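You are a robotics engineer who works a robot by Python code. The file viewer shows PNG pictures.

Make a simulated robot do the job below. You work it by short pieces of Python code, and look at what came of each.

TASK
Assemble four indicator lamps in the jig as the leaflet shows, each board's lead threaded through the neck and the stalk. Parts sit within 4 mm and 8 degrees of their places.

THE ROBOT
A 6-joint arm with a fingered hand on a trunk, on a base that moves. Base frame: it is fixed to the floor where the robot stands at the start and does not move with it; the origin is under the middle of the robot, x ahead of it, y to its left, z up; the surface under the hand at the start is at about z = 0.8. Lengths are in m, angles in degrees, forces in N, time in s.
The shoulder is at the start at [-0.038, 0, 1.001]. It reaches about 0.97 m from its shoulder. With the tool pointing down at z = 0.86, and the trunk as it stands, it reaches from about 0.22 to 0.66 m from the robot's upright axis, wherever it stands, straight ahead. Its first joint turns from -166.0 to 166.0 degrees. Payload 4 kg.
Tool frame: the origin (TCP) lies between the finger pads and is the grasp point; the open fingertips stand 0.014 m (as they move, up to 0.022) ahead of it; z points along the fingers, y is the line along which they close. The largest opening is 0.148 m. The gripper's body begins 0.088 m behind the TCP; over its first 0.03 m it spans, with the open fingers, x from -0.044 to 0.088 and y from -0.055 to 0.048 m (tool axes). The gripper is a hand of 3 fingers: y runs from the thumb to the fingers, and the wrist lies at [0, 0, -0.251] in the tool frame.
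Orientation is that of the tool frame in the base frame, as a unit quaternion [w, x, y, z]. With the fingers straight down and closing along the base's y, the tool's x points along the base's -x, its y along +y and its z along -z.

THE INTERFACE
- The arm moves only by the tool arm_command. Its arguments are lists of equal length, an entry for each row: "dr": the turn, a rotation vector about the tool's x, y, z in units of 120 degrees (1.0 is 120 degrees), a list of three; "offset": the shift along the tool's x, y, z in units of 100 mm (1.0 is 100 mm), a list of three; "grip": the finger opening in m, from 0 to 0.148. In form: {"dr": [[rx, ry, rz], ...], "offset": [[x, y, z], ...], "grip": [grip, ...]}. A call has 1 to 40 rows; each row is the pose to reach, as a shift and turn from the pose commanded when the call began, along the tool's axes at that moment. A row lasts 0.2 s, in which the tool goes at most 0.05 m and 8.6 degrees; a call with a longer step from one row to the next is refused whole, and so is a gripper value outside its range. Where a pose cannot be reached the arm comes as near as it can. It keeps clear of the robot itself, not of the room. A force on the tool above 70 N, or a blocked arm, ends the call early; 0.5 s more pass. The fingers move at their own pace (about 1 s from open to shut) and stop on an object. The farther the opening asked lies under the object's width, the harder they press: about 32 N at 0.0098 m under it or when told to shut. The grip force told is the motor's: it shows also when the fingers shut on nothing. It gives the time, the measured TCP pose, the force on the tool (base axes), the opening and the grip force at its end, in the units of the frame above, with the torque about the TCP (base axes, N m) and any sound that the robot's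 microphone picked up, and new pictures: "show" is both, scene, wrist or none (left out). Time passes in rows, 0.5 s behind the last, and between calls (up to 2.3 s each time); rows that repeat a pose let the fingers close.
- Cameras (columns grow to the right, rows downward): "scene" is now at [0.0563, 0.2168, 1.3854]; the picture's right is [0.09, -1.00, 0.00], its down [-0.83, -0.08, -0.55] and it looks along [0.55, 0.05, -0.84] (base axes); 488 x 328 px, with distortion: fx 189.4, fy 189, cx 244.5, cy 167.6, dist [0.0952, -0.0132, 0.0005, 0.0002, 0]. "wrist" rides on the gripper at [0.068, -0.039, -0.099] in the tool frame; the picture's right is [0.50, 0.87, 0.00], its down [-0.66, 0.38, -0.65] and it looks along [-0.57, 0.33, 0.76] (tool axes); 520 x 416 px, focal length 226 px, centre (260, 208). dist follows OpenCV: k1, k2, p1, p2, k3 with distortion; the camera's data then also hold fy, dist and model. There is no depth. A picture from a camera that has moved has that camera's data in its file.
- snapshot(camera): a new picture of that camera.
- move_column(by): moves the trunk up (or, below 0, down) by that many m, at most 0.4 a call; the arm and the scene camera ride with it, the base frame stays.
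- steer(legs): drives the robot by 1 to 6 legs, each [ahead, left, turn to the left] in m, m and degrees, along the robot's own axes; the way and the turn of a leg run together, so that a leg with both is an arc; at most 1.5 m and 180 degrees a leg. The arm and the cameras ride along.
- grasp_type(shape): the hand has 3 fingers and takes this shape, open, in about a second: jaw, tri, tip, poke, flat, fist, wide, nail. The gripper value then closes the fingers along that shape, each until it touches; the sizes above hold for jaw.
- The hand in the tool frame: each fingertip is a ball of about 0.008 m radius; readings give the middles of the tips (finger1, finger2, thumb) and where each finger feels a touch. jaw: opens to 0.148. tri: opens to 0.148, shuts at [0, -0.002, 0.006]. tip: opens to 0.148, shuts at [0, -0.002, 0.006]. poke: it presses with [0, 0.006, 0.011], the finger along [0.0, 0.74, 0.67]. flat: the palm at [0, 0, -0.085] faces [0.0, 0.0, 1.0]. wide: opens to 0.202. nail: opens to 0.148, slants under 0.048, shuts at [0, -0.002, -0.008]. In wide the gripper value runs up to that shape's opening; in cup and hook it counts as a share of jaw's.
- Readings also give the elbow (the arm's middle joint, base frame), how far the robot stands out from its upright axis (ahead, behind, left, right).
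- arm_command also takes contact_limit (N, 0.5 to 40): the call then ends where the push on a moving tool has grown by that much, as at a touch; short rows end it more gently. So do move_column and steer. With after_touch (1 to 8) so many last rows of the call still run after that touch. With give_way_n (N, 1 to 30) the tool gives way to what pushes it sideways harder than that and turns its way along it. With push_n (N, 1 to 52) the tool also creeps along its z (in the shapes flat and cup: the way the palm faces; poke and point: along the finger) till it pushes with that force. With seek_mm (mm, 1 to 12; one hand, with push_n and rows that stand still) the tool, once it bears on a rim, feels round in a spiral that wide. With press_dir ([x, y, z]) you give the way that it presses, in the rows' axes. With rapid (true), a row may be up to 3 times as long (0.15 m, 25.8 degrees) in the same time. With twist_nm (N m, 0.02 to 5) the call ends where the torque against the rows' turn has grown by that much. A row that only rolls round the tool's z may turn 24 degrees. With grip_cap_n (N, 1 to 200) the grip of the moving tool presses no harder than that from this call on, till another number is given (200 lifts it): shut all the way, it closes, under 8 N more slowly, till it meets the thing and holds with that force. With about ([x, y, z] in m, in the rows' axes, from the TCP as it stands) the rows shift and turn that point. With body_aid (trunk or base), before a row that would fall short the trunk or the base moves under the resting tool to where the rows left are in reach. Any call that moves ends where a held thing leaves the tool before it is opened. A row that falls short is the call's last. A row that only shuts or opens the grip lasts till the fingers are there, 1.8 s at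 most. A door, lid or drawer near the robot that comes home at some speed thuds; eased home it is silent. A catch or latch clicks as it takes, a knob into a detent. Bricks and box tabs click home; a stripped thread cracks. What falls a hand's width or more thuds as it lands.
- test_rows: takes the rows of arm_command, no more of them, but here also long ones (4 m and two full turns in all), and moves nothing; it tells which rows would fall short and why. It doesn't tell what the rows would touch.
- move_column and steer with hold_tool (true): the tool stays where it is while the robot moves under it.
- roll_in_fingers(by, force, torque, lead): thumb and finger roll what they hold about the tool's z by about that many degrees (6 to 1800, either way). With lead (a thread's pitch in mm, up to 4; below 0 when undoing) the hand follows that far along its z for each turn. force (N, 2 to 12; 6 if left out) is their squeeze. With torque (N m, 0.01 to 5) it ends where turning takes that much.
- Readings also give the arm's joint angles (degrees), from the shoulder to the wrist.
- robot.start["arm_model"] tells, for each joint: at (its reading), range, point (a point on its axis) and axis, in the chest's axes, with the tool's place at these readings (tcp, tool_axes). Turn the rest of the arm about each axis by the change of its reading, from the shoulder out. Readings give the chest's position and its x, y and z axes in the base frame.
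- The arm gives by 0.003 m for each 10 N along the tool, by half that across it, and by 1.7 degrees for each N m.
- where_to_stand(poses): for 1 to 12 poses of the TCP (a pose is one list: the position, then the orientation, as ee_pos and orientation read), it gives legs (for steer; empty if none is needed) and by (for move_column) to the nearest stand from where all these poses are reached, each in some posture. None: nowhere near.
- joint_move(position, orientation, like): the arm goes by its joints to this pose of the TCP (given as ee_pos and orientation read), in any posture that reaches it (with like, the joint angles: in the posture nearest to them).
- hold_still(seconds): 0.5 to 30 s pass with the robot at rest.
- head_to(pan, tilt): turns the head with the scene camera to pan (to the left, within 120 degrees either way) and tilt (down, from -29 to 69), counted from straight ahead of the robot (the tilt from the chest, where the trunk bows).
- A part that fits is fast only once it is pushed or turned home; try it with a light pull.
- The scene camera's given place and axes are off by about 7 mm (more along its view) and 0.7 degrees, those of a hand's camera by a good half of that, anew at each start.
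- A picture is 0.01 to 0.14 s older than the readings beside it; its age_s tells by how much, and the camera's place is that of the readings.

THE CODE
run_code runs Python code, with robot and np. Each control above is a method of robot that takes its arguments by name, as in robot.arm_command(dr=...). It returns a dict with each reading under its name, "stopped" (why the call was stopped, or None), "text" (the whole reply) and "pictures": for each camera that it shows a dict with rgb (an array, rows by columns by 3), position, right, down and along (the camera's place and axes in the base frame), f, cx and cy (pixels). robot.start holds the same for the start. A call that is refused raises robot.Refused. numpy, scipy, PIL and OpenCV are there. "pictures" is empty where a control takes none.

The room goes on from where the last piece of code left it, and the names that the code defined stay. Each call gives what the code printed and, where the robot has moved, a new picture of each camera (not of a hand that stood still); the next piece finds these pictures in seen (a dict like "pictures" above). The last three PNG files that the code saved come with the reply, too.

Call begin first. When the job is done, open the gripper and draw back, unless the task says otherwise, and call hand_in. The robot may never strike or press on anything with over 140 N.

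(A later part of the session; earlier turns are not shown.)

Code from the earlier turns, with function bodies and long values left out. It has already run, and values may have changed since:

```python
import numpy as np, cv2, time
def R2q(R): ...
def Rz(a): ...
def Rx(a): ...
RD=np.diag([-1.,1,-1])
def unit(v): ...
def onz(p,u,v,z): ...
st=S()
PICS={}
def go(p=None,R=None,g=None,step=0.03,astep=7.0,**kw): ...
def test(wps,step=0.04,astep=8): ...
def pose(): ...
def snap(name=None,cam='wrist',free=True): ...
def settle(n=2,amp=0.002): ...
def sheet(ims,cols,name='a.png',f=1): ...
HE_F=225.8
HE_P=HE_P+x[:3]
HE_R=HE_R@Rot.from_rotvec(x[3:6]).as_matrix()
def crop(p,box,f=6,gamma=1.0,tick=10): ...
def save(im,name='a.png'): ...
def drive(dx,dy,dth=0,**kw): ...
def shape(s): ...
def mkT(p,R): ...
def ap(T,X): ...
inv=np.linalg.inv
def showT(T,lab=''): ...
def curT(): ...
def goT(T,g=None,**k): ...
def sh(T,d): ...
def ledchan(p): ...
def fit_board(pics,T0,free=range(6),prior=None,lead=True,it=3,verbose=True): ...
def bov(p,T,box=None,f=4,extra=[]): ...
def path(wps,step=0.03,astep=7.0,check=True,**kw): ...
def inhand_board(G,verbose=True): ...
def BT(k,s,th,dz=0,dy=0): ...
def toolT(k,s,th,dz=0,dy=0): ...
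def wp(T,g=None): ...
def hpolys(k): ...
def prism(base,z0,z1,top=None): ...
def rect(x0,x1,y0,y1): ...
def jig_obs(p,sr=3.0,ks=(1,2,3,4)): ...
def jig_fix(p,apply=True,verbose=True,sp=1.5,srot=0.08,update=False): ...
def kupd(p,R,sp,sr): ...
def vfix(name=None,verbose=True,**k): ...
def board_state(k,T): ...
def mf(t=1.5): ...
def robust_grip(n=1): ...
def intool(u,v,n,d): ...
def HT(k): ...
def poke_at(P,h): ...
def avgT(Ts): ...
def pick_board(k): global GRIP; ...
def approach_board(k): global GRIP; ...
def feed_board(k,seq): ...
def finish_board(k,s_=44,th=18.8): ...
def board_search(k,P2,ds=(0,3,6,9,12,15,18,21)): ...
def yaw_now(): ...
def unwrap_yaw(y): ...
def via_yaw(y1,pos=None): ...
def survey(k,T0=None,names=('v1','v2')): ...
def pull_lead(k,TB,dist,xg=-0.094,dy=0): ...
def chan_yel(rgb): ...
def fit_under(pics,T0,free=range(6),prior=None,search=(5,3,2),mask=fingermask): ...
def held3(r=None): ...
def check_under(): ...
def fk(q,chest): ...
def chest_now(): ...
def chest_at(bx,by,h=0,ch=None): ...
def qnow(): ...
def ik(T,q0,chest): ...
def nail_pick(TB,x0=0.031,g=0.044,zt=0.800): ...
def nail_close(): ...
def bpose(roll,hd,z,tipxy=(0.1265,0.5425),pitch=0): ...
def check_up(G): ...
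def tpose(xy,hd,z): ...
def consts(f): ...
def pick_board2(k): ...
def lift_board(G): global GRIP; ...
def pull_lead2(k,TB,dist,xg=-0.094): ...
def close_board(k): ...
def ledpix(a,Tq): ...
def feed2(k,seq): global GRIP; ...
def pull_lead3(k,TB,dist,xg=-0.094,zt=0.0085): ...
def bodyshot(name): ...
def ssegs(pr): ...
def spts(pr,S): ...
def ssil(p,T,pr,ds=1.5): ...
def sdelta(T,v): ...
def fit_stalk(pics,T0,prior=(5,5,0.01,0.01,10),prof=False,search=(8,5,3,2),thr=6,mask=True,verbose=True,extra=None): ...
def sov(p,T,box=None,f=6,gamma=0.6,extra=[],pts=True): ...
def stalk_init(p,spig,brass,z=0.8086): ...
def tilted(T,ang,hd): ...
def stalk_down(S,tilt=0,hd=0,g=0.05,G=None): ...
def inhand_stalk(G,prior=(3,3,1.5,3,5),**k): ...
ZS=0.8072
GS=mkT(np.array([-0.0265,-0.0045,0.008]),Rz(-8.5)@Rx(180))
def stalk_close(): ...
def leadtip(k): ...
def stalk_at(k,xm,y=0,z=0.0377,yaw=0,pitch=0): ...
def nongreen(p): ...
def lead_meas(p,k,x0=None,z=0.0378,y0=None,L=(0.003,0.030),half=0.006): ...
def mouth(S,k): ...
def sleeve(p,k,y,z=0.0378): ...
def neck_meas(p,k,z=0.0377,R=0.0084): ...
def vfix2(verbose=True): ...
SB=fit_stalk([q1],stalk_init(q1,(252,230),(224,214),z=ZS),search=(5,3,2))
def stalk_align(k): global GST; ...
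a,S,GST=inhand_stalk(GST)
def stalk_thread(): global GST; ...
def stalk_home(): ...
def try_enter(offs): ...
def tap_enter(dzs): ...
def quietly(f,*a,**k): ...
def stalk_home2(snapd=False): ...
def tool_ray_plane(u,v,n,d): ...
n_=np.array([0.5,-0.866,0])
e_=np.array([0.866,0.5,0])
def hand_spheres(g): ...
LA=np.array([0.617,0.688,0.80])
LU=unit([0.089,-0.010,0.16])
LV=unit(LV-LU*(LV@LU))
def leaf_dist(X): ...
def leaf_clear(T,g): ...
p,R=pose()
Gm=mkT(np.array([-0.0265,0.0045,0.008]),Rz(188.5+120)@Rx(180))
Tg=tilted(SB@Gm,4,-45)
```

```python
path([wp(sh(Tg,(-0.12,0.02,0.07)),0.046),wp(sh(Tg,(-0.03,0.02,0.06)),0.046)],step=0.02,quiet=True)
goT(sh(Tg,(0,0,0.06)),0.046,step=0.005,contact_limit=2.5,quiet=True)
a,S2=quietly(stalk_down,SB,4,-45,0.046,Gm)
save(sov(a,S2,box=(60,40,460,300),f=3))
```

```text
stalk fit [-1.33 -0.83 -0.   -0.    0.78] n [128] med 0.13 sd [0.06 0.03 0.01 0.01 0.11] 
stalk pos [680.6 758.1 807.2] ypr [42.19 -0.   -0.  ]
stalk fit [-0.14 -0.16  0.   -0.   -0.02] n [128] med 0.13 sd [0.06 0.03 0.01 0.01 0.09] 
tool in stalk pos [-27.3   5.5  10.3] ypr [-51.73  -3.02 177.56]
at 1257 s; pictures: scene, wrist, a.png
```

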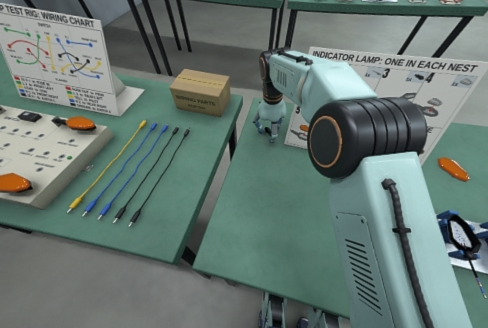

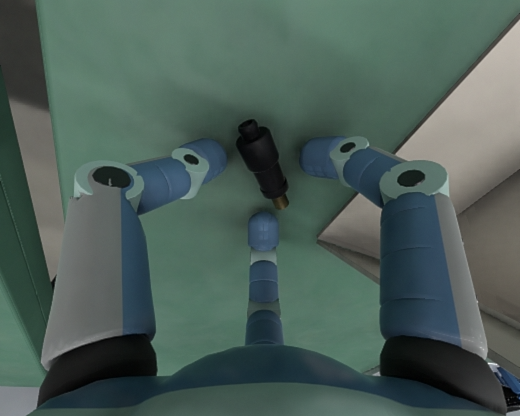

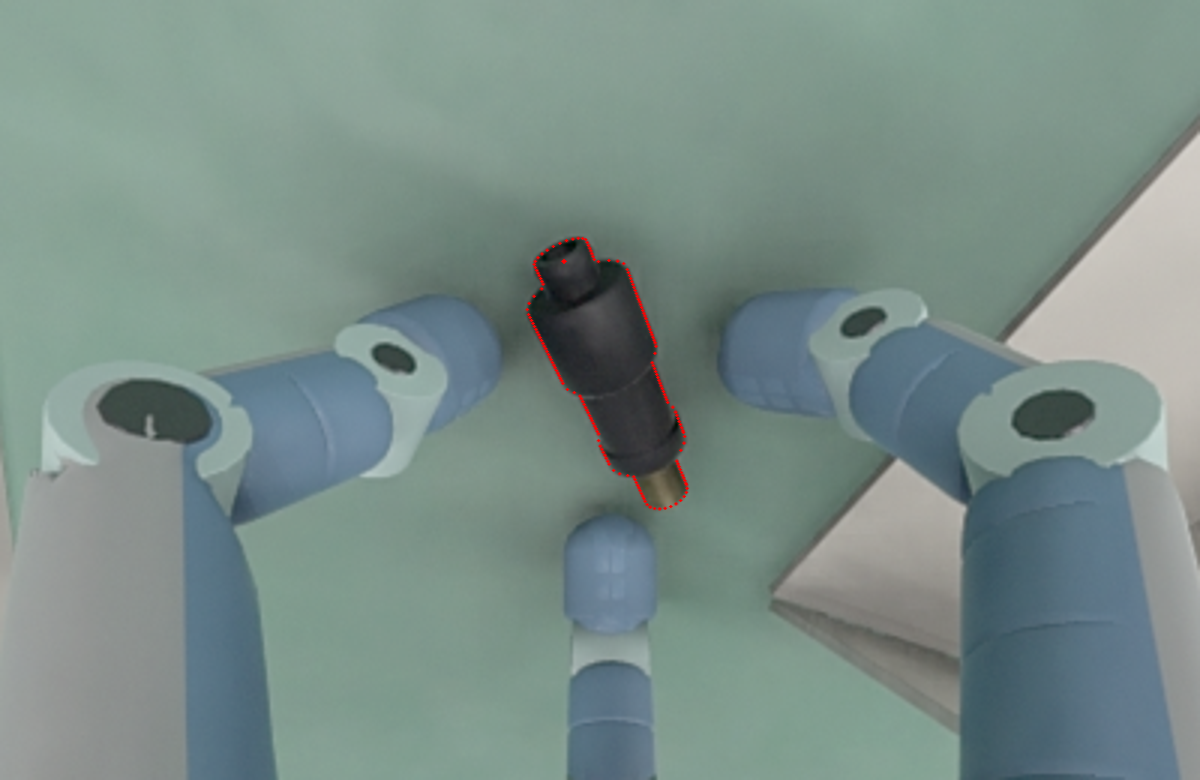

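```python
def coarse_close(G0):
    go(None,None,0.032,quiet=True); p,R=pose(); r=go(p-[0,0,0.0012],R,0.032,contact_limit=2,quiet=True)
    r=go(g=0,grip_cap_n=8,quiet=True); print(r['fingertips'],r.get('touch')); assert held3()
    p,R=pose(); go(p+[0,0,0.010],R,0,step=0.005,quiet=True); a,S,G=inhand_stalk(G0); assert held3(); return a,S,G
def set_down(G,xy,hd):
    St=mkT(np.r_[xy,ZS+0.012],Rz(hd)); Tt=St@G; Tt[:3,:3]=Rz(np.degrees(np.arctan2(Tt[1,0],Tt[0,0])))@Rx(180)
    goT(Tt,0,step=0.02,quiet=True); a,S,G=inhand_stalk(G); assert held3()
    p,R=pose(); r=go(np.r_[p[:2],0.8185],R,0,step=0.004,contact_limit=2,quiet=True)
    if not r['stopped']: r=go(np.r_[p[:2],0.813],R,0,step=0.001,contact_limit=2,quiet=True)
    p,R=pose(); go(p+[0,0,0.0004],R,0,quiet=True); p,R=pose(); S0=curT()@inv(G)
    path([(p,R,g) for g in (0.02,0.024,0.03,0.04,0.05)],quiet=True)
    go(p+[0,0,0.03],R,0.05,step=0.008,quiet=True); a=snap()
    S=fit_stalk([a],mkT(np.r_[S0[:2,3],ZS],Rz(np.degrees(np.arctan2(S0[1,0],S0[0,0])))),search=(10,6,3,2)); showT(S,'lies at'); return a,S
a,S,G=quietly(coarse_close,inv(S2)@curT())
p,R=pose(); go(p+[-0.09,0.015,0.003],R,0,step=0.015,quiet=True)
a,SC=quietly(set_down,G,(0.47,0.68),10)
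save(sov(a,SC,box=(150,80,380,280),f=4))
```

```text
[[0.0178, 0.0101, 0.0074], [-0.0151, 0.0076, 0.0063], [0.0, -0.018, 0.0071]] [[0.012, 0.0059, 0.0058], [-0.012, 0.0077, 0.0106], [0.0044, -0.0141, 0.0074]]
stalk fit [ 0.28 -0.36 -1.2   1.1  -4.01] n [67] med 0.2 sd [0.24 0.06 0.41 0.66 0.14] 
   tool in stalk pos [-28.2   5.5  11.3] ypr [-47.77  -3.73 178.4 ]
stalk fit [ 2.26 -0.59  2.03  0.97  3.15] n [87] med 0.18 sd [0.13 0.05 0.32 0.58 0.13] 
   tool in stalk pos [-30.3   6.5   9.2] ypr [-50.97  -4.36 179.14]
stalk fit [ 0.2   0.67 -0.   -0.    0.77] n [135] med 0.13 sd [0.06 0.03 0.01 0.01 0.12] 
lies at pos [471.9 682.3 807.2] ypr [13.88 -0.   -0.  ]
at 1271 s; pictures: scene, wrist, a.png
```

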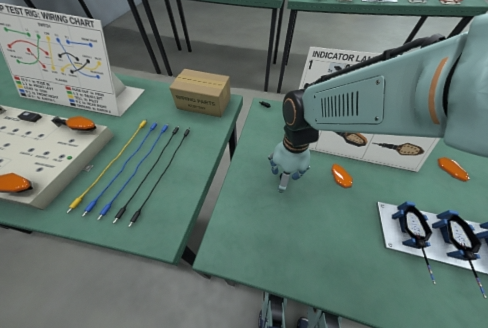

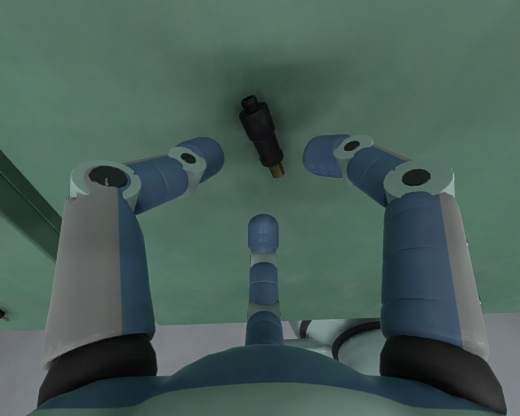

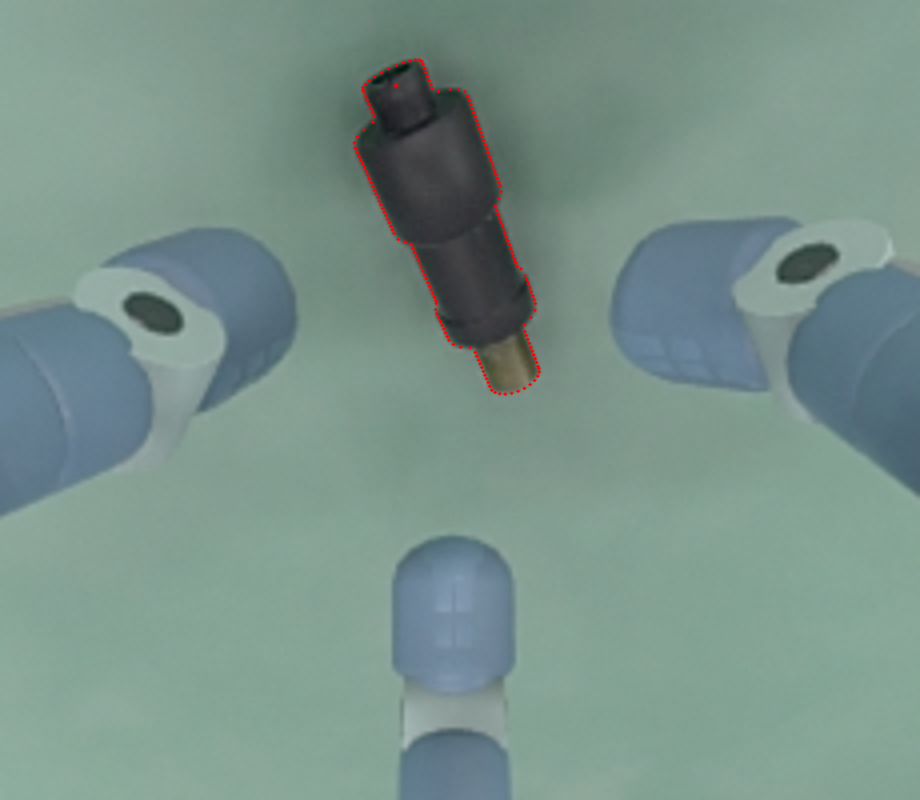

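```python
p,R=pose(); go(np.array([0.45,0.72,0.90]),R,0.05,quiet=True)
drive(0.04,0.025)
print(st.r['chest position'],st.r['joint angles'])
PF=np.array([0.84,0.785,0.82])
for yaw in (-270,-210,-150,-90,-30,30):
  for tilt in (24,28,32):
    Tg=tilted(mkT(PF,Rz(yaw)@RD),tilt,0)
    q=robot.where_to_stand(poses=[list(map(float,PF))+list(map(float,R2q(Tg[:3,:3])))])['text'].replace('\n',' ')
    print(yaw,tilt,leaf_clear(Tg,0.046)[0],np.ravel(ap(Tg,[0,0,-0.251])).round(3),q)
```

```text
t 1273.1 est [0.49   0.7461 0.8989] ee [0.4907, 0.7463, 0.9] F [-0.6, 0.3, -0.2] w 0.0497 gf 0.1 stop: None
   base [0.0924, 0.5455, 0.2]
[0.0298, 0.5452, 0.9601] [-27.6, 7.9, 0.0, 102.0, -6.8, 59.2, 158.8]
-270 24 56.3 [0.738 0.785 1.049] legs: [[1.125, 0.0, 0.0]] by: 0.0
-270 28 55.3 [0.722 0.785 1.042] legs: [[1.125, 0.0, 0.0]] by: 0.0
-270 32 54.3 [0.707 0.785 1.033] legs: [] by: 0.2
-210 24 56.3 [0.738 0.785 1.049] legs: [[1.125, 0.0, 0.0]] by: 0.0
-210 28 55.3 [0.722 0.785 1.042] legs: [[1.125, 0.0, 0.0]] by: 0.0
-210 32 54.3 [0.707 0.785 1.033] legs: [] by: 0.2
-150 24 56.3 [0.738 0.785 1.049] legs: [[1.125, 0.0, 0.0]] by: 0.0
-150 28 55.3 [0.722 0.785 1.042] legs: [[1.125, 0.0, 0.0]] by: 0.0
-150 32 54.3 [0.707 0.785 1.033] legs: [] by: 0.2
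-90 24 56.3 [0.738 0.785 1.049] legs: [[1.125, 0.0, 0.0]] by: 0.0
-90 28 55.3 [0.722 0.785 1.042] legs: [[1.125, 0.0, 0.0]] by: 0.0
-90 32 54.3 [0.707 0.785 1.033] legs: [] by: 0.2
-30 24 56.3 [0.738 0.785 1.049] legs: [[1.125, 0.0, 0.0]] by: 0.0
-30 28 55.3 [0.722 0.785 1.042] legs: [[1.125, 0.0, 0.0]] by: 0.0
-30 32 54.3 [0.707 0.785 1.033] legs: [] by: 0.2
30 24 40.6 [0.738 0.785 1.049] legs: [[1.125, 0.0, 0.0]] by: 0.0
30 28 37.5 [0.722 0.785 1.042] legs: [[1.125, 0.0, 0.0]] by: 0.0
30 32 35.0 [0.707 0.785 1.033] legs: [] by: 0.2
at 1273 s; pictures: scene, wrist
```

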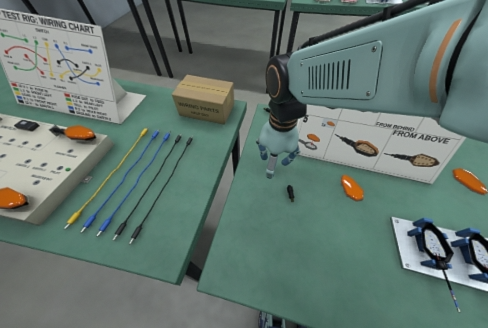

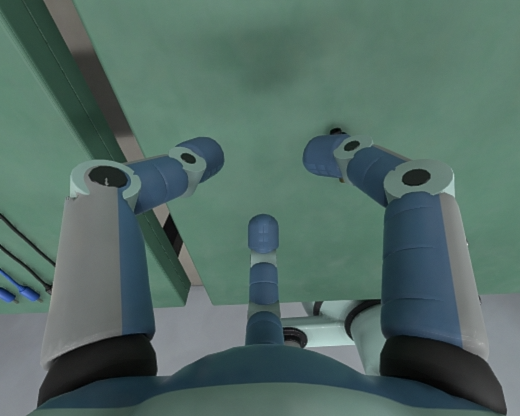

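```python
via_yaw(-30,np.array([0.50,0.76,0.90]))
for tilt in (24,26,28,30,33):
    Tg=tilted(mkT(PF,Rz(-30)@RD),tilt,0)
    print(tilt,test([wp(sh(Tg,(-0.15,0,0.06))),wp(sh(Tg,(-0.03,0,0.04))),wp(Tg)])[:130].replace('\n',' '))
Tg=tilted(mkT(PF,Rz(-30)@RD),28,0)
path([wp(sh(Tg,(-0.18,0,0.06)),0.07),wp(sh(Tg,(-0.07,0,0.05)),0.07)],step=0.02); snap(); settle(1); a=snap('F1')
save(crop(a,(0,0,520,416),f=3,tick=20))
```

```text
24 every row is in reach fingertips at the last pose, as now bent (base frame): [[0.827, 0.811, 0.808], [0.872, 0.783, 0.828], [0.827
26 every row is in reach fingertips at the last pose, as now bent (base frame): [[0.828, 0.811, 0.807], [0.871, 0.783, 0.829], [0.828
28 every row is in reach fingertips at the last pose, as now bent (base frame): [[0.828, 0.811, 0.807], [0.871, 0.783, 0.83], [0.828,
30 every row is in reach fingertips at the last pose, as now bent (base frame): [[0.829, 0.811, 0.807], [0.871, 0.783, 0.831], [0.828
33 every row is in reach fingertips at the last pose, as now bent (base frame): [[0.829, 0.811, 0.806], [0.87, 0.783, 0.833], [0.829,
t 1280.9 est [0.7693 0.7841 0.8694] ee [0.7691, 0.7839, 0.8692] F [0.1, -1.2, 1.5] w 0.0695 gf 0.1 stop: None
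at 1282 s; pictures: scene, wrist, a.png
```

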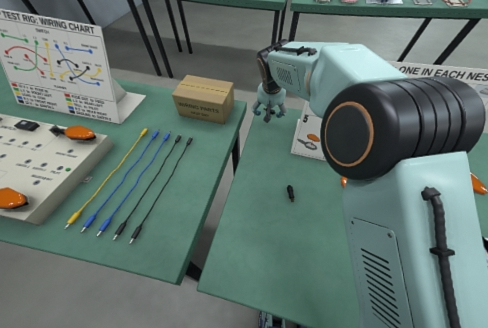

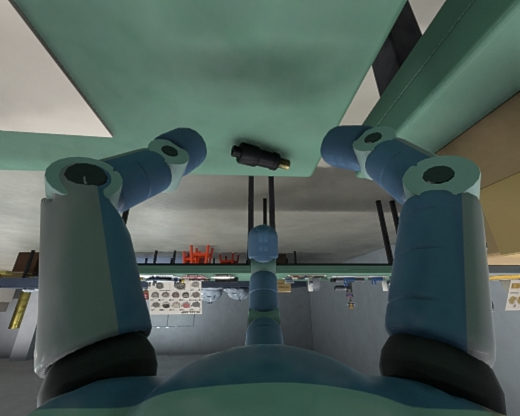

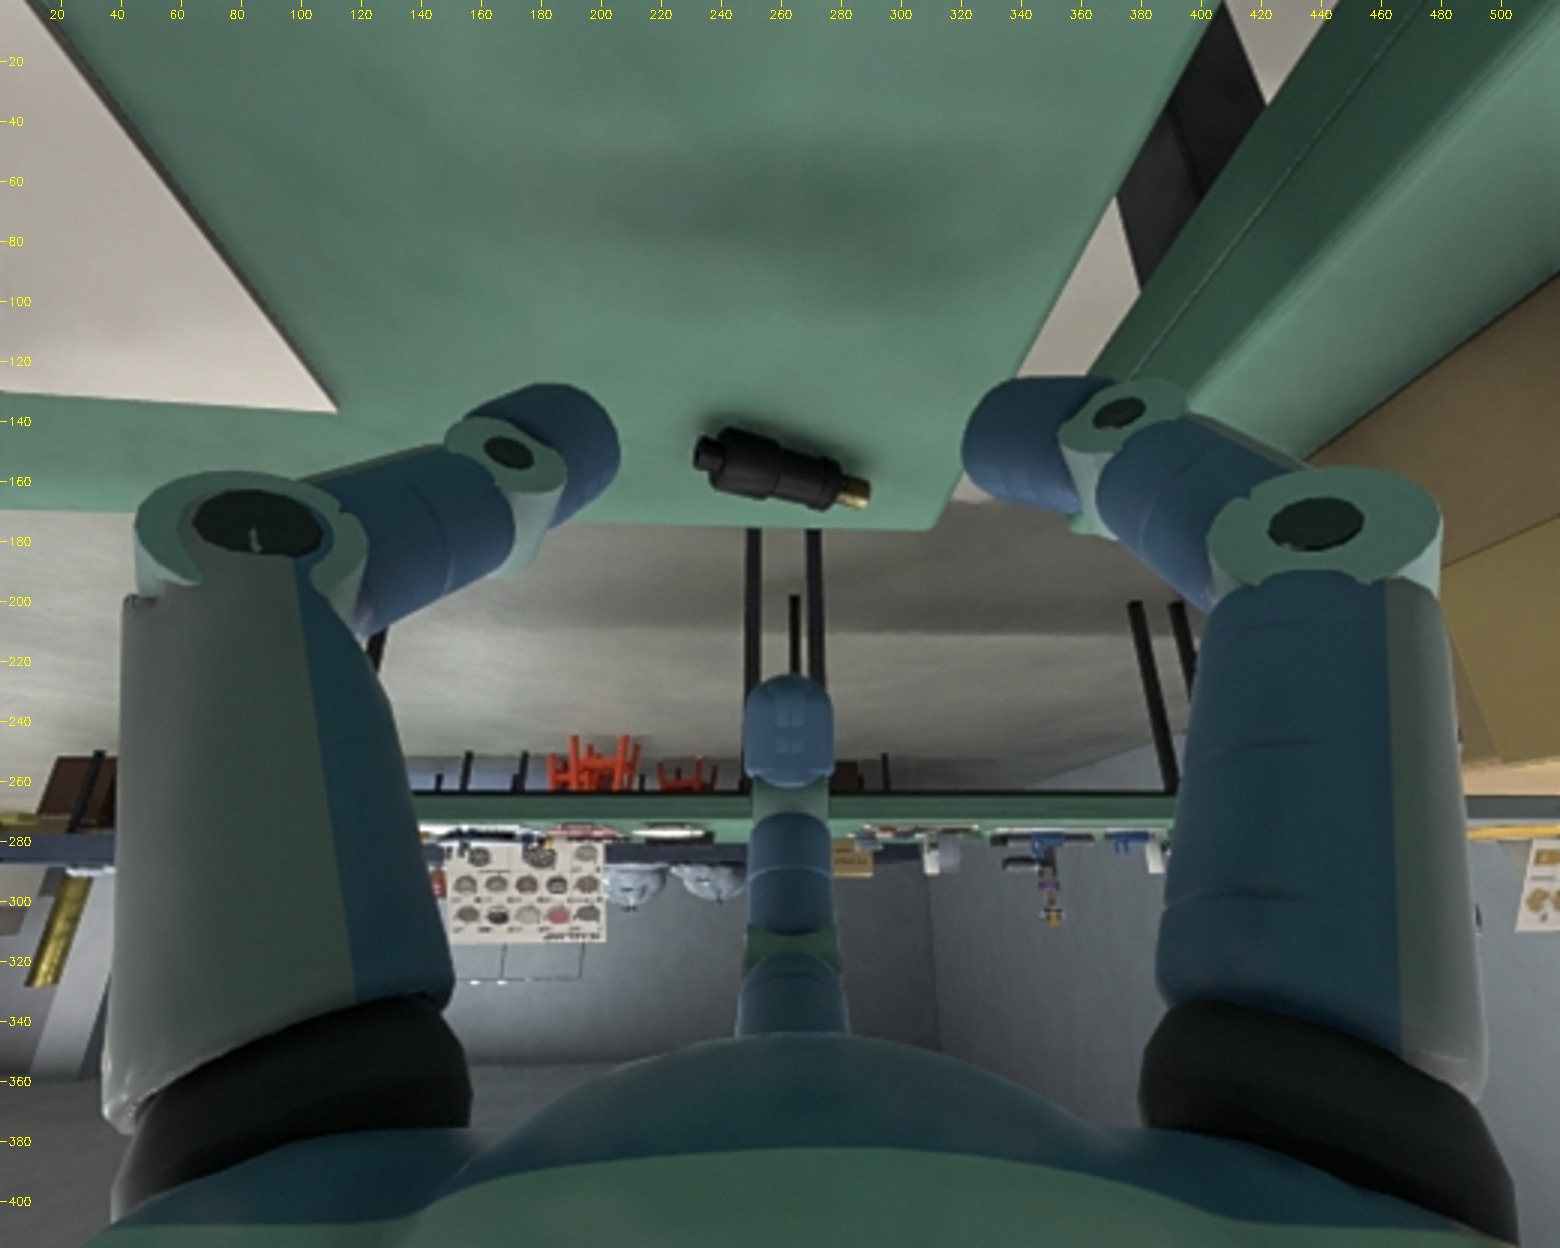

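```python
SD=fit_stalk([a],stalk_init(a,(233,151),(289,164),z=ZS),search=(5,3,2)); showT(SD,'SD'); print('corner',onz(a,311,176,0.8),onz(a,200,174,0.8))
hdS=np.degrees(np.arctan2(SD[1,0],SD[0,0]))
# single finger on the far (+x) side: that is the stalk's left (+y) side
Gf=mkT(np.array([-0.0255,-0.0045,0.008]),Rz(-8.5-240)@Rx(180)); T_=SD@Gf
print('yaw',np.degrees(np.arctan2(T_[1,0],T_[0,0]))-180,T_[:3,3])
for tilt in (14,16,18,20,22,24):
  for hd in (hdS+90,0,10):
    Tg=tilted(T_,tilt,hd); Tg[2,3]+=0.003
    print(tilt,round(hd),leaf_clear(Tg,0.046)[0],np.ravel(ap(Tg,[0,0,-0.251])).round(3),test([wp(sh(Tg,(-0.01,0,0.03))),wp(Tg)])[:60].replace('\n',' '))
```

```text
stalk fit [-0.63  0.52 -0.   -0.   -2.56] n [101] med 0.13 sd [0.09 0.08 0.01 0.01 0.28] 
SD pos [821.8 765.5 807.2] ypr [-115.02   -0.      0.  ]
corner [0.8767 0.8389 0.8   ] [0.8718 0.7187 0.8   ]
yaw -183.5210115370376 [0.8285 0.7906 0.8152]
14 -25 88.6 [0.773 0.816 1.062] would fall short: row 13, 14, 15, 16, 17, 18, 19, 20, 21 (ro
14 0 63.9 [0.768 0.791 1.062] would fall short: row 13, 14, 15, 16, 17, 18, 19, 20, 21 (ro
14 10 53.5 [0.769 0.78  1.062] would fall short: row 13, 14, 15, 16, 17, 18, 19, 20, 21 (ro
16 -25 90.1 [0.766 0.82  1.059] would fall short: row 14, 15, 16, 17, 18, 19, 20, 21 (row 14
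16 0 63.5 [0.759 0.791 1.059] would fall short: row 15, 16, 17, 18, 19, 20, 21 (row 15: th
16 10 51.6 [0.76  0.779 1.059] would fall short: row 15, 16, 17, 18, 19, 20, 21 (row 15: th
18 -25 91.8 [0.758 0.823 1.057] would fall short: row 14, 15, 16, 17, 18, 19, 20 (row 14: th
18 0 62.7 [0.751 0.791 1.057] would fall short: row 17, 18, 19, 20, 21 (row 17: the arm is
18 10 50.0 [0.752 0.777 1.057] would fall short: row 17, 18, 19, 20, 21 (row 17: the arm is
20 -25 93.1 [0.751 0.827 1.054] would fall short: row 15, 16, 17, 18, 19, 20 (row 15: the ar
20 0 62.1 [0.743 0.791 1.054] would fall short: row 20, 21 (row 20: the arm is stretched; 
20 10 48.5 [0.744 0.776 1.054] would fall short: row 21 (row 21: the arm is stretched; shor
22 -25 94.5 [0.743 0.83  1.051] would fall short: row 16, 17, 18, 19, 20 (row 16: the arm is
22 0 61.7 [0.734 0.791 1.051] every row is in reach fingertips at the last pose, as now be
22 10 46.9 [0.736 0.774 1.051] every row is in reach fingertips at the last pose, as now be
24 -25 95.9 [0.736 0.834 1.047] would fall short: row 18, 19, 20 (row 18: the arm is stretch
24 0 61.0 [0.726 0.791 1.047] every row is in reach fingertips at the last pose, as now be
24 10 45.5 [0.728 0.773 1.047] every row is in reach fingertips at the last pose, as now be
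at 1282 s; pictures: scene, wrist
```

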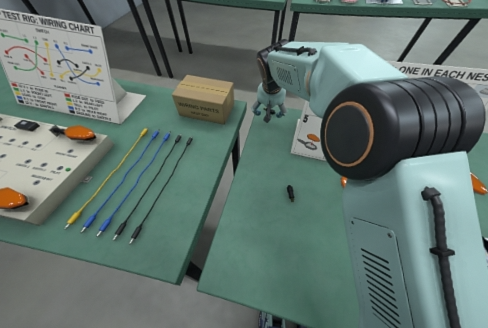

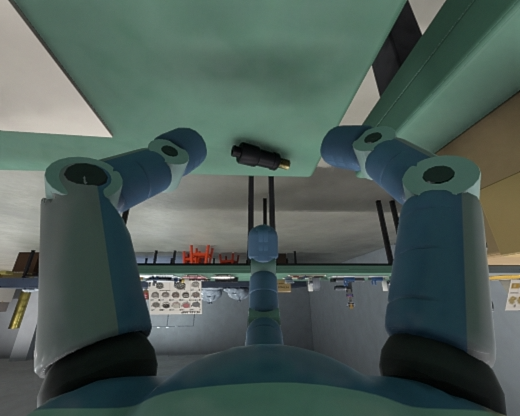

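```python
def Gtilt(t,z): return mkT(np.array([-0.0255,-0.009,z]),Rx(t)@Rz(-8.5-120)@Rx(180))
for t in (24,25,26,27,28,30):
    Tg=SD@Gtilt(t,0.0135); print(t,np.ravel(ap(Tg,[0,0,-0.251])).round(3),test([wp(sh(Tg,(-0.005,0,0.025))),wp(Tg)])[:60].replace('\n',' '))
print('box corner',onz(PICS['L1'],382,240,0.845),onz(PICS['L1'],348,276,0.845))
```

```text
24 [0.732 0.836 1.05 ] would fall short: row 5, 6 (row 5: the arm is stretched; sho
25 [0.728 0.837 1.048] would fall short: row 5, 6 (row 5: the arm is stretched; sho
26 [0.725 0.839 1.046] would fall short: row 5, 6 (row 5: the arm is stretched; sho
27 [0.721 0.841 1.044] would fall short: row 5, 6 (row 5: the arm is stretched; sho
28 [0.718 0.842 1.042] would fall short: row 6 (row 6: the arm is stretched; short 
30 [0.711 0.846 1.038] every row is in reach fingertips at the last pose, as now be
box corner [0.6455 0.9082 0.845 ] [0.7463 0.9012 0.845 ]
at 1282 s; pictures: scene, wrist
```

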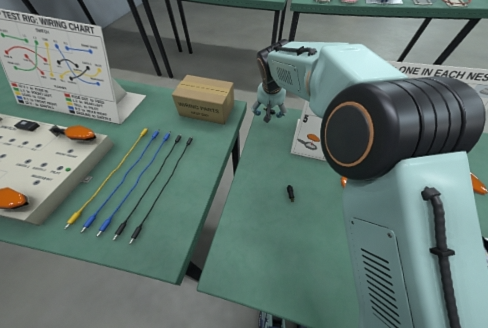

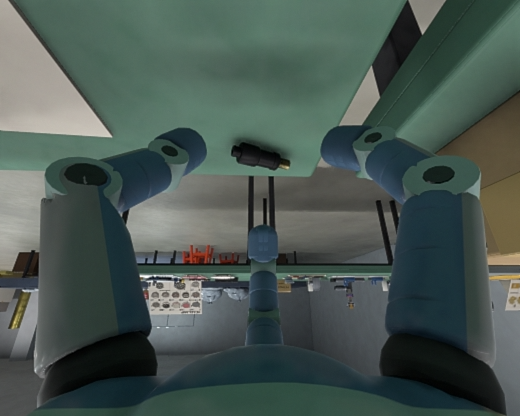

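```python
def far_pose(S,z,t=26,hd=-14):
    T_=S@mkT(np.array([-0.0255,-0.0087,z]),Rz(-8.5-240)@Rx(180)); return tilted(T_,t,hd)
path([wp(sh(curT(),(-0.12,0,0.01)),0.046),(np.array([0.50,0.76,0.90]),Rz(-30)@RD,0.046)],step=0.025,quiet=True)
via_yaw(-183.5)
Tg=far_pose(SD,0.0135); w_=[wp(sh(Tg,(-0.2,-0.02,0.06)),0.046),wp(sh(Tg,(-0.06,-0.01,0.045)),0.046)]
print(test(w_+[wp(sh(Tg,(-0.005,0,0.025))),wp(Tg)]))
path(w_,step=0.02,quiet=True); goT(sh(Tg,(-0.008,0,0.025)),0.046,step=0.005,contact_limit=2.5); snap(); a=snap('F2')
SD2=fit_stalk([a],SD,search=(6,4,2.5,2)); showT(SD2); print(st.r['joint angles'])
save(sov(a,SD2,box=(60,40,460,300),f=3))
```

```text
every row is in reach
fingertips at the last pose, as now bent (base frame): [[0.85, 0.775, 0.828], [0.802, 0.778, 0.805], [0.83, 0.823, 0.813]]
t 1294.7 est [0.8165 0.7923 0.8458] ee [0.8164, 0.7922, 0.8459] F [-0.7, 0.1, 0.0] w 0.0461 gf 0.0 stop: None
stalk fit [-0.14  1.33 -0.   -0.   -0.  ] n [117] med 0.15 sd [0.07 0.04 0.01 0.01 0.17] 
 pos [823.  765.1 807.2] ypr [-115.03   -0.      0.  ]
[-23.8, 54.3, 0.0, 31.1, -22.8, 63.5, 122.9]
at 1295 s; pictures: scene, wrist, a.png
```

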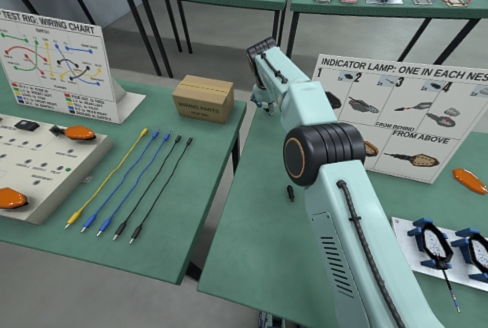

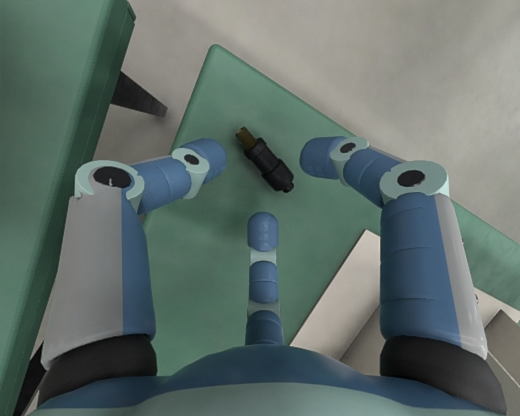

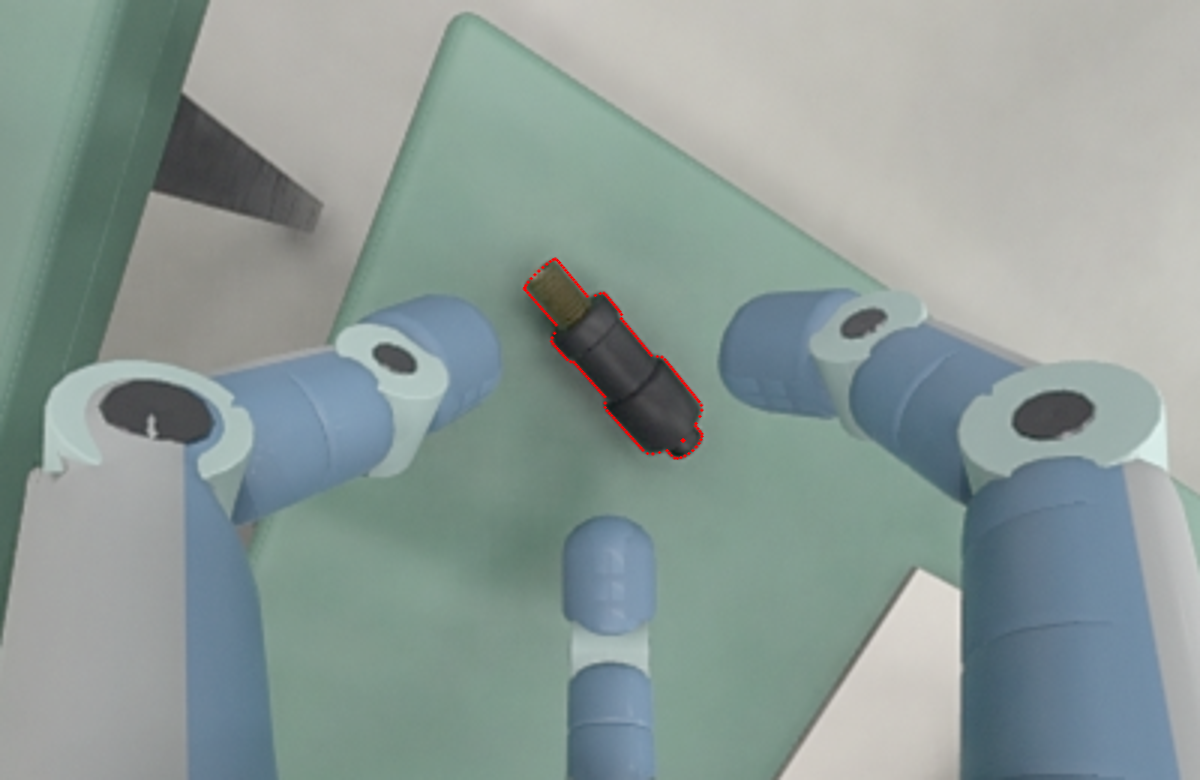

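```python
def far_pose(S,g,t=26,hd=-14,clear=0.0005):
    T_=tilted(S@mkT(np.array([-0.0255,-0.0083,0]),Rz(-240)@Rx(180)),t,hd); r_=g/2+0.008
    tips=ap(T_,[[r_*np.cos(np.radians(x)),r_*np.sin(np.radians(x)),0.006] for x in (30,150,270)])
    T_[2,3]+=0.8085+clear-tips[:,2].min(); return T_
Tg=far_pose(SD2,0.044); print(test([wp(sh(Tg,(0,0,0.01))),wp(Tg)]))
goT(sh(Tg,(0,0,0.012)),0.044,step=0.005,contact_limit=2.5,quiet=True)
r=goT(sh(Tg,(0,0,-0.003)),0.044,step=0.0015,contact_limit=2)
zt=pose()[0][2]-Tg[2,3]; print('touch at',zt)
dz=np.clip(zt,-0.002,0.002)+0.0005
ims=[]
for g in (0.044,0.034,0.026):
    goT(sh(far_pose(SD2,g),(0,0,dz)),g,step=0.002,quiet=True); a=snap(); print(g,st.r['contact_force'],st.r.get('touch')); ims.append(sov(a,SD2,box=(180,100,350,260),f=3))
r=goT(sh(far_pose(SD2,0.02),(0,0,dz)),0.02,quiet=True); r=go(g=0,grip_cap_n=5); a=snap(); ims.append(sov(a,SD2,box=(180,100,350,260),f=3))
sheet(ims,2)
```

```text
every row is in reach
fingertips at the last pose, as now bent (base frame): [[0.854, 0.779, 0.831], [0.805, 0.774, 0.809], [0.827, 0.822, 0.813]]
t 1298.6 est [0.8251 0.7926 0.8231] ee [0.8251, 0.7926, 0.8232] F [0.6, 0.1, 2.0] w 0.0433 gf 0.0 stop: stopped in row 11: the force on the tool changed by as much as was asked; the commanded pose now lies on the row's line, as far along as the tool got
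   > touch: [-, [-0.028, 0.0101, 0.0145], -]
   > stopped in row 11: the force on the tool changed by as much as was asked; the commanded pose now lies on the row's line, as far along as the tool got
touch at 9.576107685360657e-05
0.044 [-0.4, -0.3, 2.2] [None, [-0.0276, 0.0095, 0.0149], None]
0.034 [0.3, 0.2, 0.3] None
0.026 [-0.4, 0.5, -0.2] None
t 1306.3 est [0.8264 0.7918 0.8203] ee [0.827, 0.7919, 0.8211] F [-0.9, -0.4, 2.8] w 0.0248 gf 4.5 stop: None
   > mean force: [0.14, -0.69, 2.59]
   > touch: [[0.0091, 0.008, 0.0108], [-0.0071, 0.0084, 0.0124], -]
at 1306 s; pictures: scene, wrist, a.png
```

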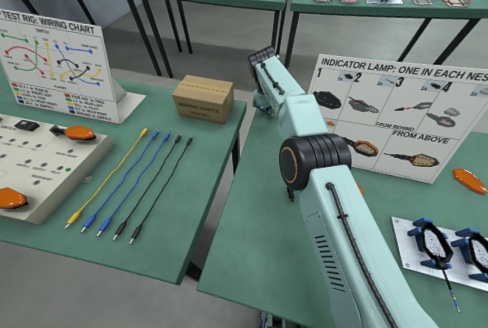

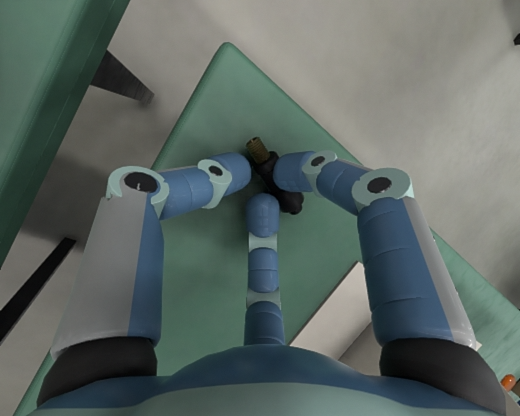

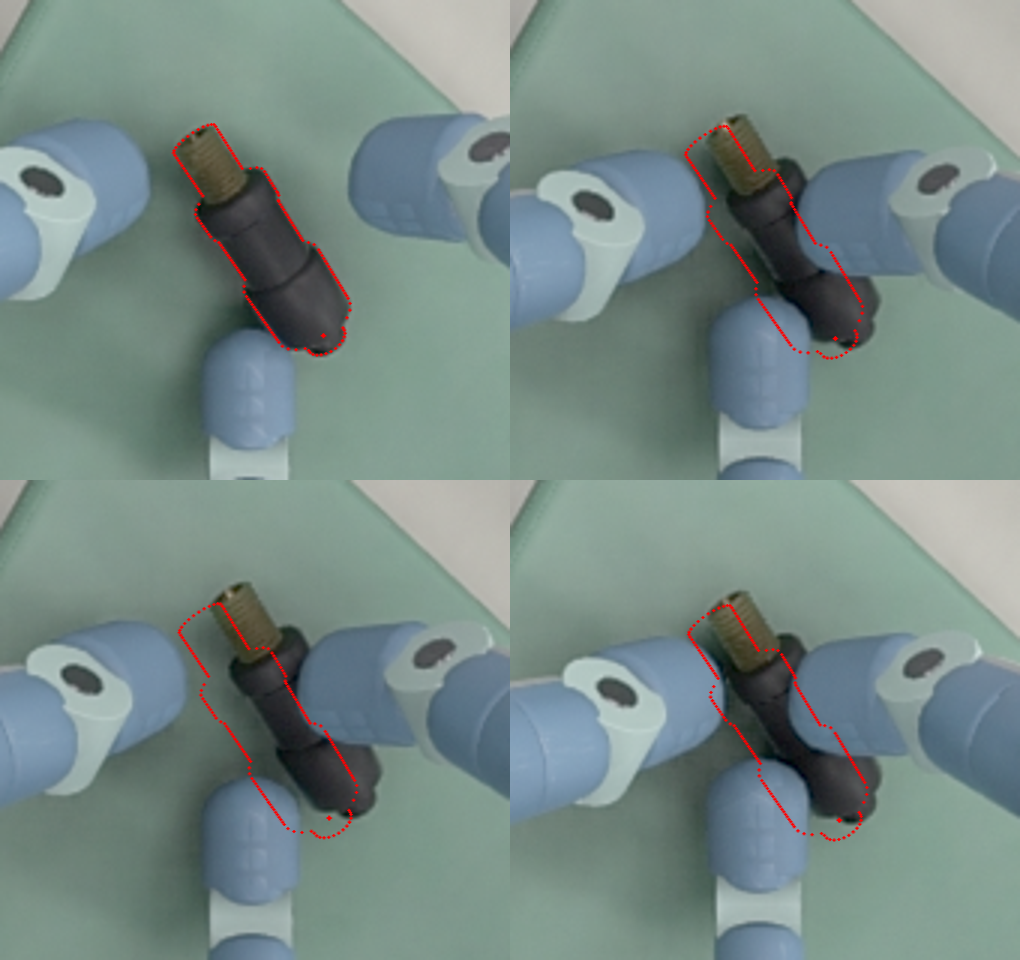

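```python
p,R=pose(); r=go(p+[-0.025,0.003,0],R,0,step=0.003,contact_limit=5); a2=snap()
sheet([crop(x,(180,100,350,260),f=4,gamma=0.7) for x in (a,a2)],2)
```

```text
t 1310.8 est [0.8014 0.7945 0.8204] ee [0.8015, 0.7932, 0.8203] F [-0.1, -0.3, 0.0] w 0.0113 gf 0.1 stop: None
at 1311 s; pictures: scene, wrist, a.png
```

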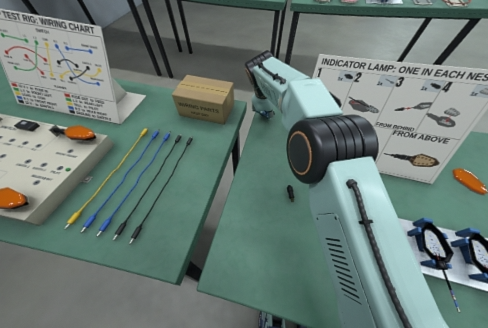

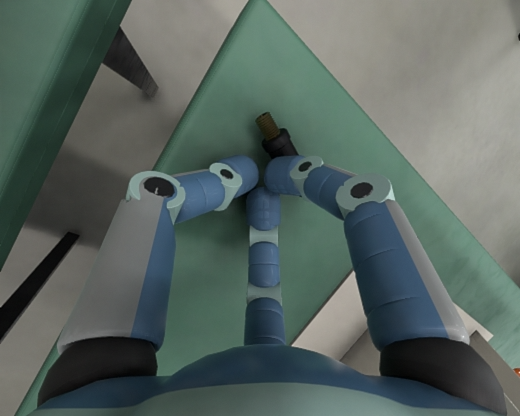

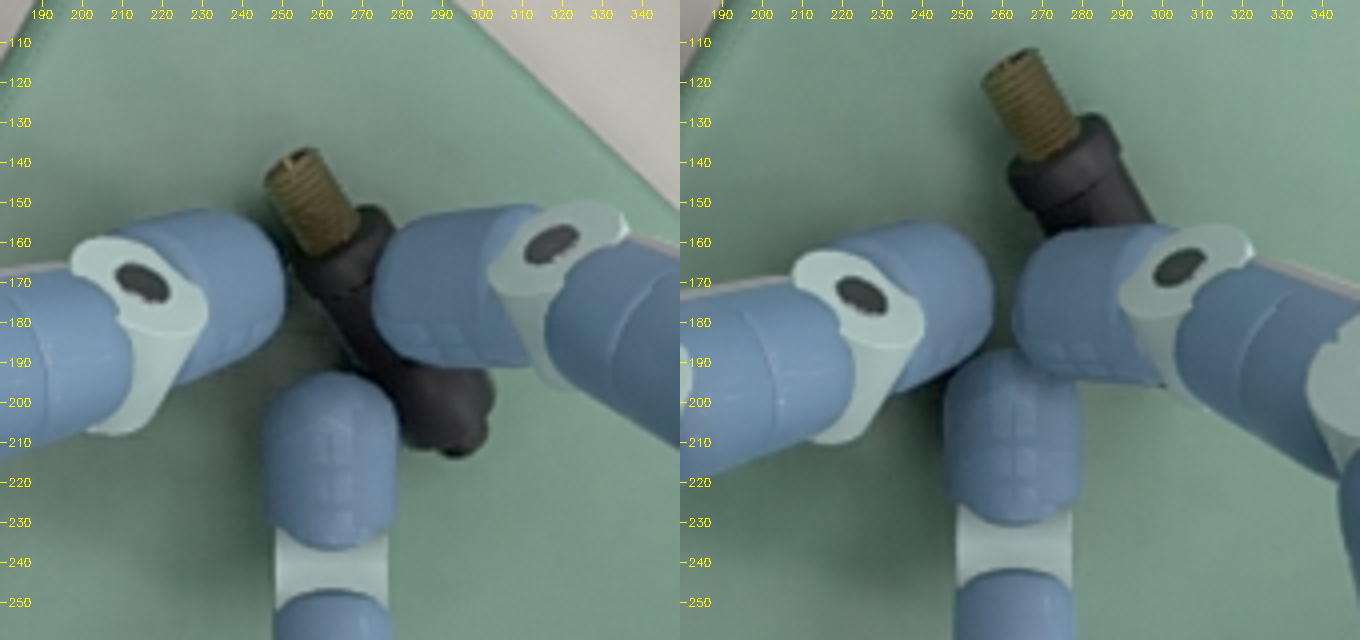

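```python
p,R=pose(); go(p+[-0.006,0,0.03],R,0.011,step=0.005,quiet=True); go(None,None,0.05,quiet=True); a=snap()
SD3=fit_stalk([a],sh(SD2,(-0.007,0,0)),search=(12,8,4,2.5,2),prior=(20,20,0.01,0.01,20)); showT(SD3)
save(sov(a,SD3,box=(60,40,460,300),f=3))
path([wp(sh(curT(),(-0.15,-0.01,0.03)),0.05),(np.array([0.50,0.76,0.91]),Rz(-183.5)@RD,0.05)],step=0.025,quiet=True)
via_yaw(90-5); shape('poke'); print(st.r['text'])
```

```text
stalk fit [-2.58 -1.91 -0.   -0.    0.4 ] n [127] med 0.13 sd [0.07 0.04 0.01 0.01 0.16] 
 pos [815.5 768.2 807.2] ypr [-114.63   -0.      0.  ]
t 1322.9 est [0.5011 0.7608 0.9096] ee [0.5013, 0.7607, 0.9094] F [-1.2, 0.3, 0.1] w 0.0 gf 0.0 stop: None
   tips [[0.0151, 0.0077, -0.0291], [-0.0144, 0.0087, -0.0306], [-0.0008, 0.0042, 0.0051]]
time: 1322.9
ee_pos: [0.5013, 0.7607, 0.9094]
orientation: [0.0, 0.42, 0.908, 0.001]
contact_force: [-1.2, 0.3, 0.1]
torque: [0.02, -0.01, 0.0]
width: 0.0
gripper_force: 0.0
shape: poke
fingertips: [[0.0151, 0.0077, -0.0291], [-0.0144, 0.0087, -0.0306], [-0.0008, 0.0042, 0.0051]]
joint angles: [-28.8, 9.6, 0.0, 97.6, -6.7, 62.0, -8.8]
elbow: [0.2209, 0.5958, 1.2897]
trunk travel left (down, up): [-0.104, 0.213]
robot x, y, heading: [0.0926, 0.5456, 0.2]
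stands out: [0.485, 0.318, 0.338, 0.26]
chest position: [0.0297, 0.5451, 0.9601]
chest axes: [[0.9768, 0.0059, -0.2141], [-0.006, 1.0, 0.0], [0.2141, 0.0013, 0.9768]]
head pan, tilt: [9.9, 55.0]
at 1323 s; pictures: scene, wrist, a.png
```

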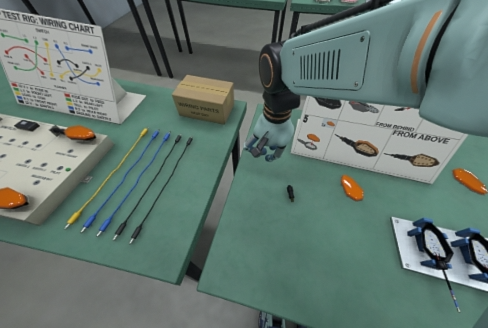

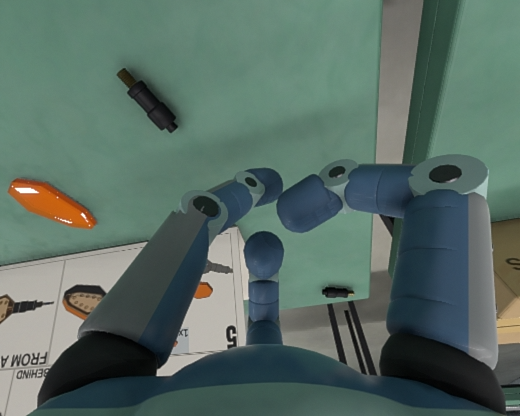

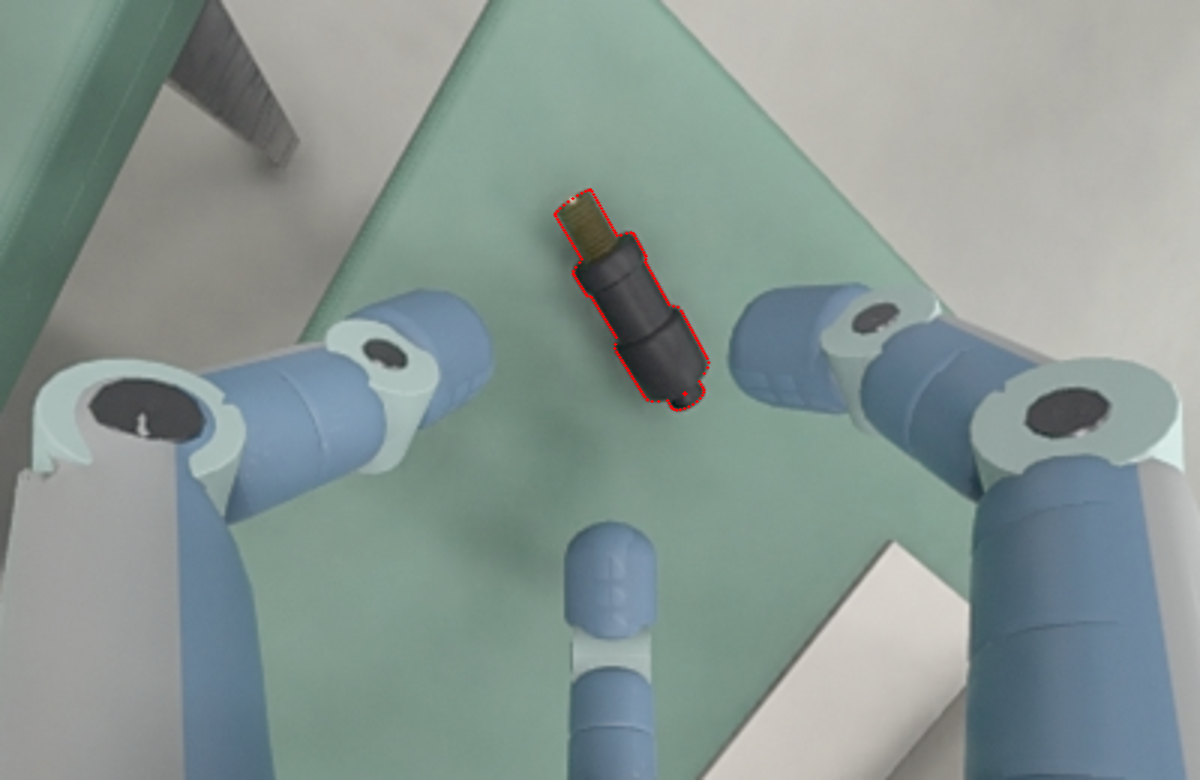

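```python
TIPP=np.array([0,0.0042,0.0052])
def poke_pose(P,t=32,hd=0):
    T_=tilted(mkT(np.zeros(3),Rz(hd+88)@RD),t,hd); T_[:3,3]=np.array(P)-T_[:3,:3]@TIPP; return T_
go(None,Rz(88)@RD,quiet=True); print(st.r['joint angles'])
P0=np.ravel(ap(SD3,[-0.027,0.022,0])); P0[2]=0.8095
w_=[wp(poke_pose(P0+[-0.2,-0.005,0.07])),wp(poke_pose(P0+[-0.04,0,0.045])),wp(poke_pose(P0+[0,0,0.03]))]
print(P0,test(w_+[wp(poke_pose(P0))]),[leaf_clear(poke_pose(P0+[dx,0,dz]),0.08)[0] for dx,dz in ((-0.2,0.07),(-0.15,0.06),(-0.1,0.055),(-0.05,0.045),(0,0),(-0.07,0))])
```

```text
[-28.7, 9.9, 0.0, 97.2, -6.6, 62.5, -146.5]
[0.8468 0.7836 0.8095] every row is in reach
fingertips at the last pose, as now bent (base frame): [[0.82, 0.767, 0.838], [0.821, 0.799, 0.838], [0.85, 0.783, 0.81]] [np.float64(53.3), np.float64(30.1), np.float64(5.8), np.float64(23.4), np.float64(53.1), np.float64(21.8)]
at 1327 s; pictures: scene, wrist
```

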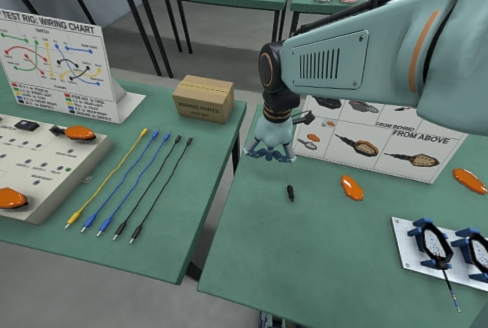

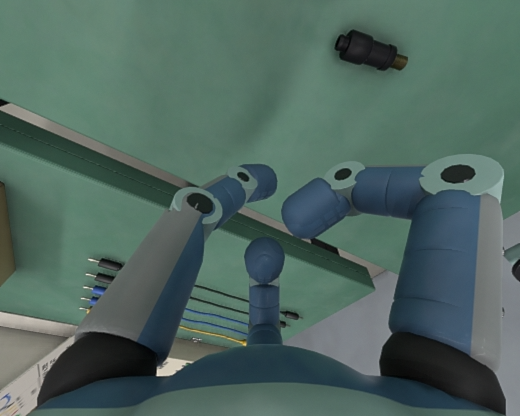

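```python
path([wp(poke_pose(P0+[-0.22,0.02,0.07]))],step=0.02,quiet=True)
r=path([wp(poke_pose(P0+[-0.05,0.02,0.05])),wp(poke_pose(P0+[0,0,0.03]))],step=0.005,contact_limit=2.5) if False else None
r=goT(poke_pose(P0+[-0.05,0.02,0.05]),step=0.005,contact_limit=2.5); assert not r['stopped']
r=goT(poke_pose(P0+[0,0,0.03]),step=0.005,contact_limit=2.5,quiet=True); assert not r['stopped']; snap()
r=goT(poke_pose(P0+[0,0,-0.003]),step=0.002,contact_limit=1.5); p,R=pose(); go(p+[0,0,0.001],R,quiet=True); a1=snap()
p,R=pose(); r=go(p+[-0.028,0,0],R,step=0.003,contact_limit=3); a2=snap()
sheet([sov(x,SD3,box=(130,80,400,300),f=3) for x in (a1,a2)],2)
```

```text
t 1336.4 est [0.7977 0.8035 0.8669] ee [0.7977, 0.8035, 0.8673] F [-0.8, 0.1, -0.7] w 0.0 gf 0.0 stop: None
t 1343.1 est [0.8477 0.7834 0.8133] ee [0.8482, 0.7835, 0.8136] F [-0.2, -0.7, 1.7] w 0.0 gf 0.0 stop: None
   > touch: [-, -, [0.005, 0.0008, 0.0152]]
t 1346.1 est [0.8195 0.7833 0.8144] ee [0.8189, 0.7825, 0.8147] F [0.1, 0.5, -0.5] w 0.0 gf 0.1 stop: None
at 1346 s; pictures: scene, wrist, a.png
```

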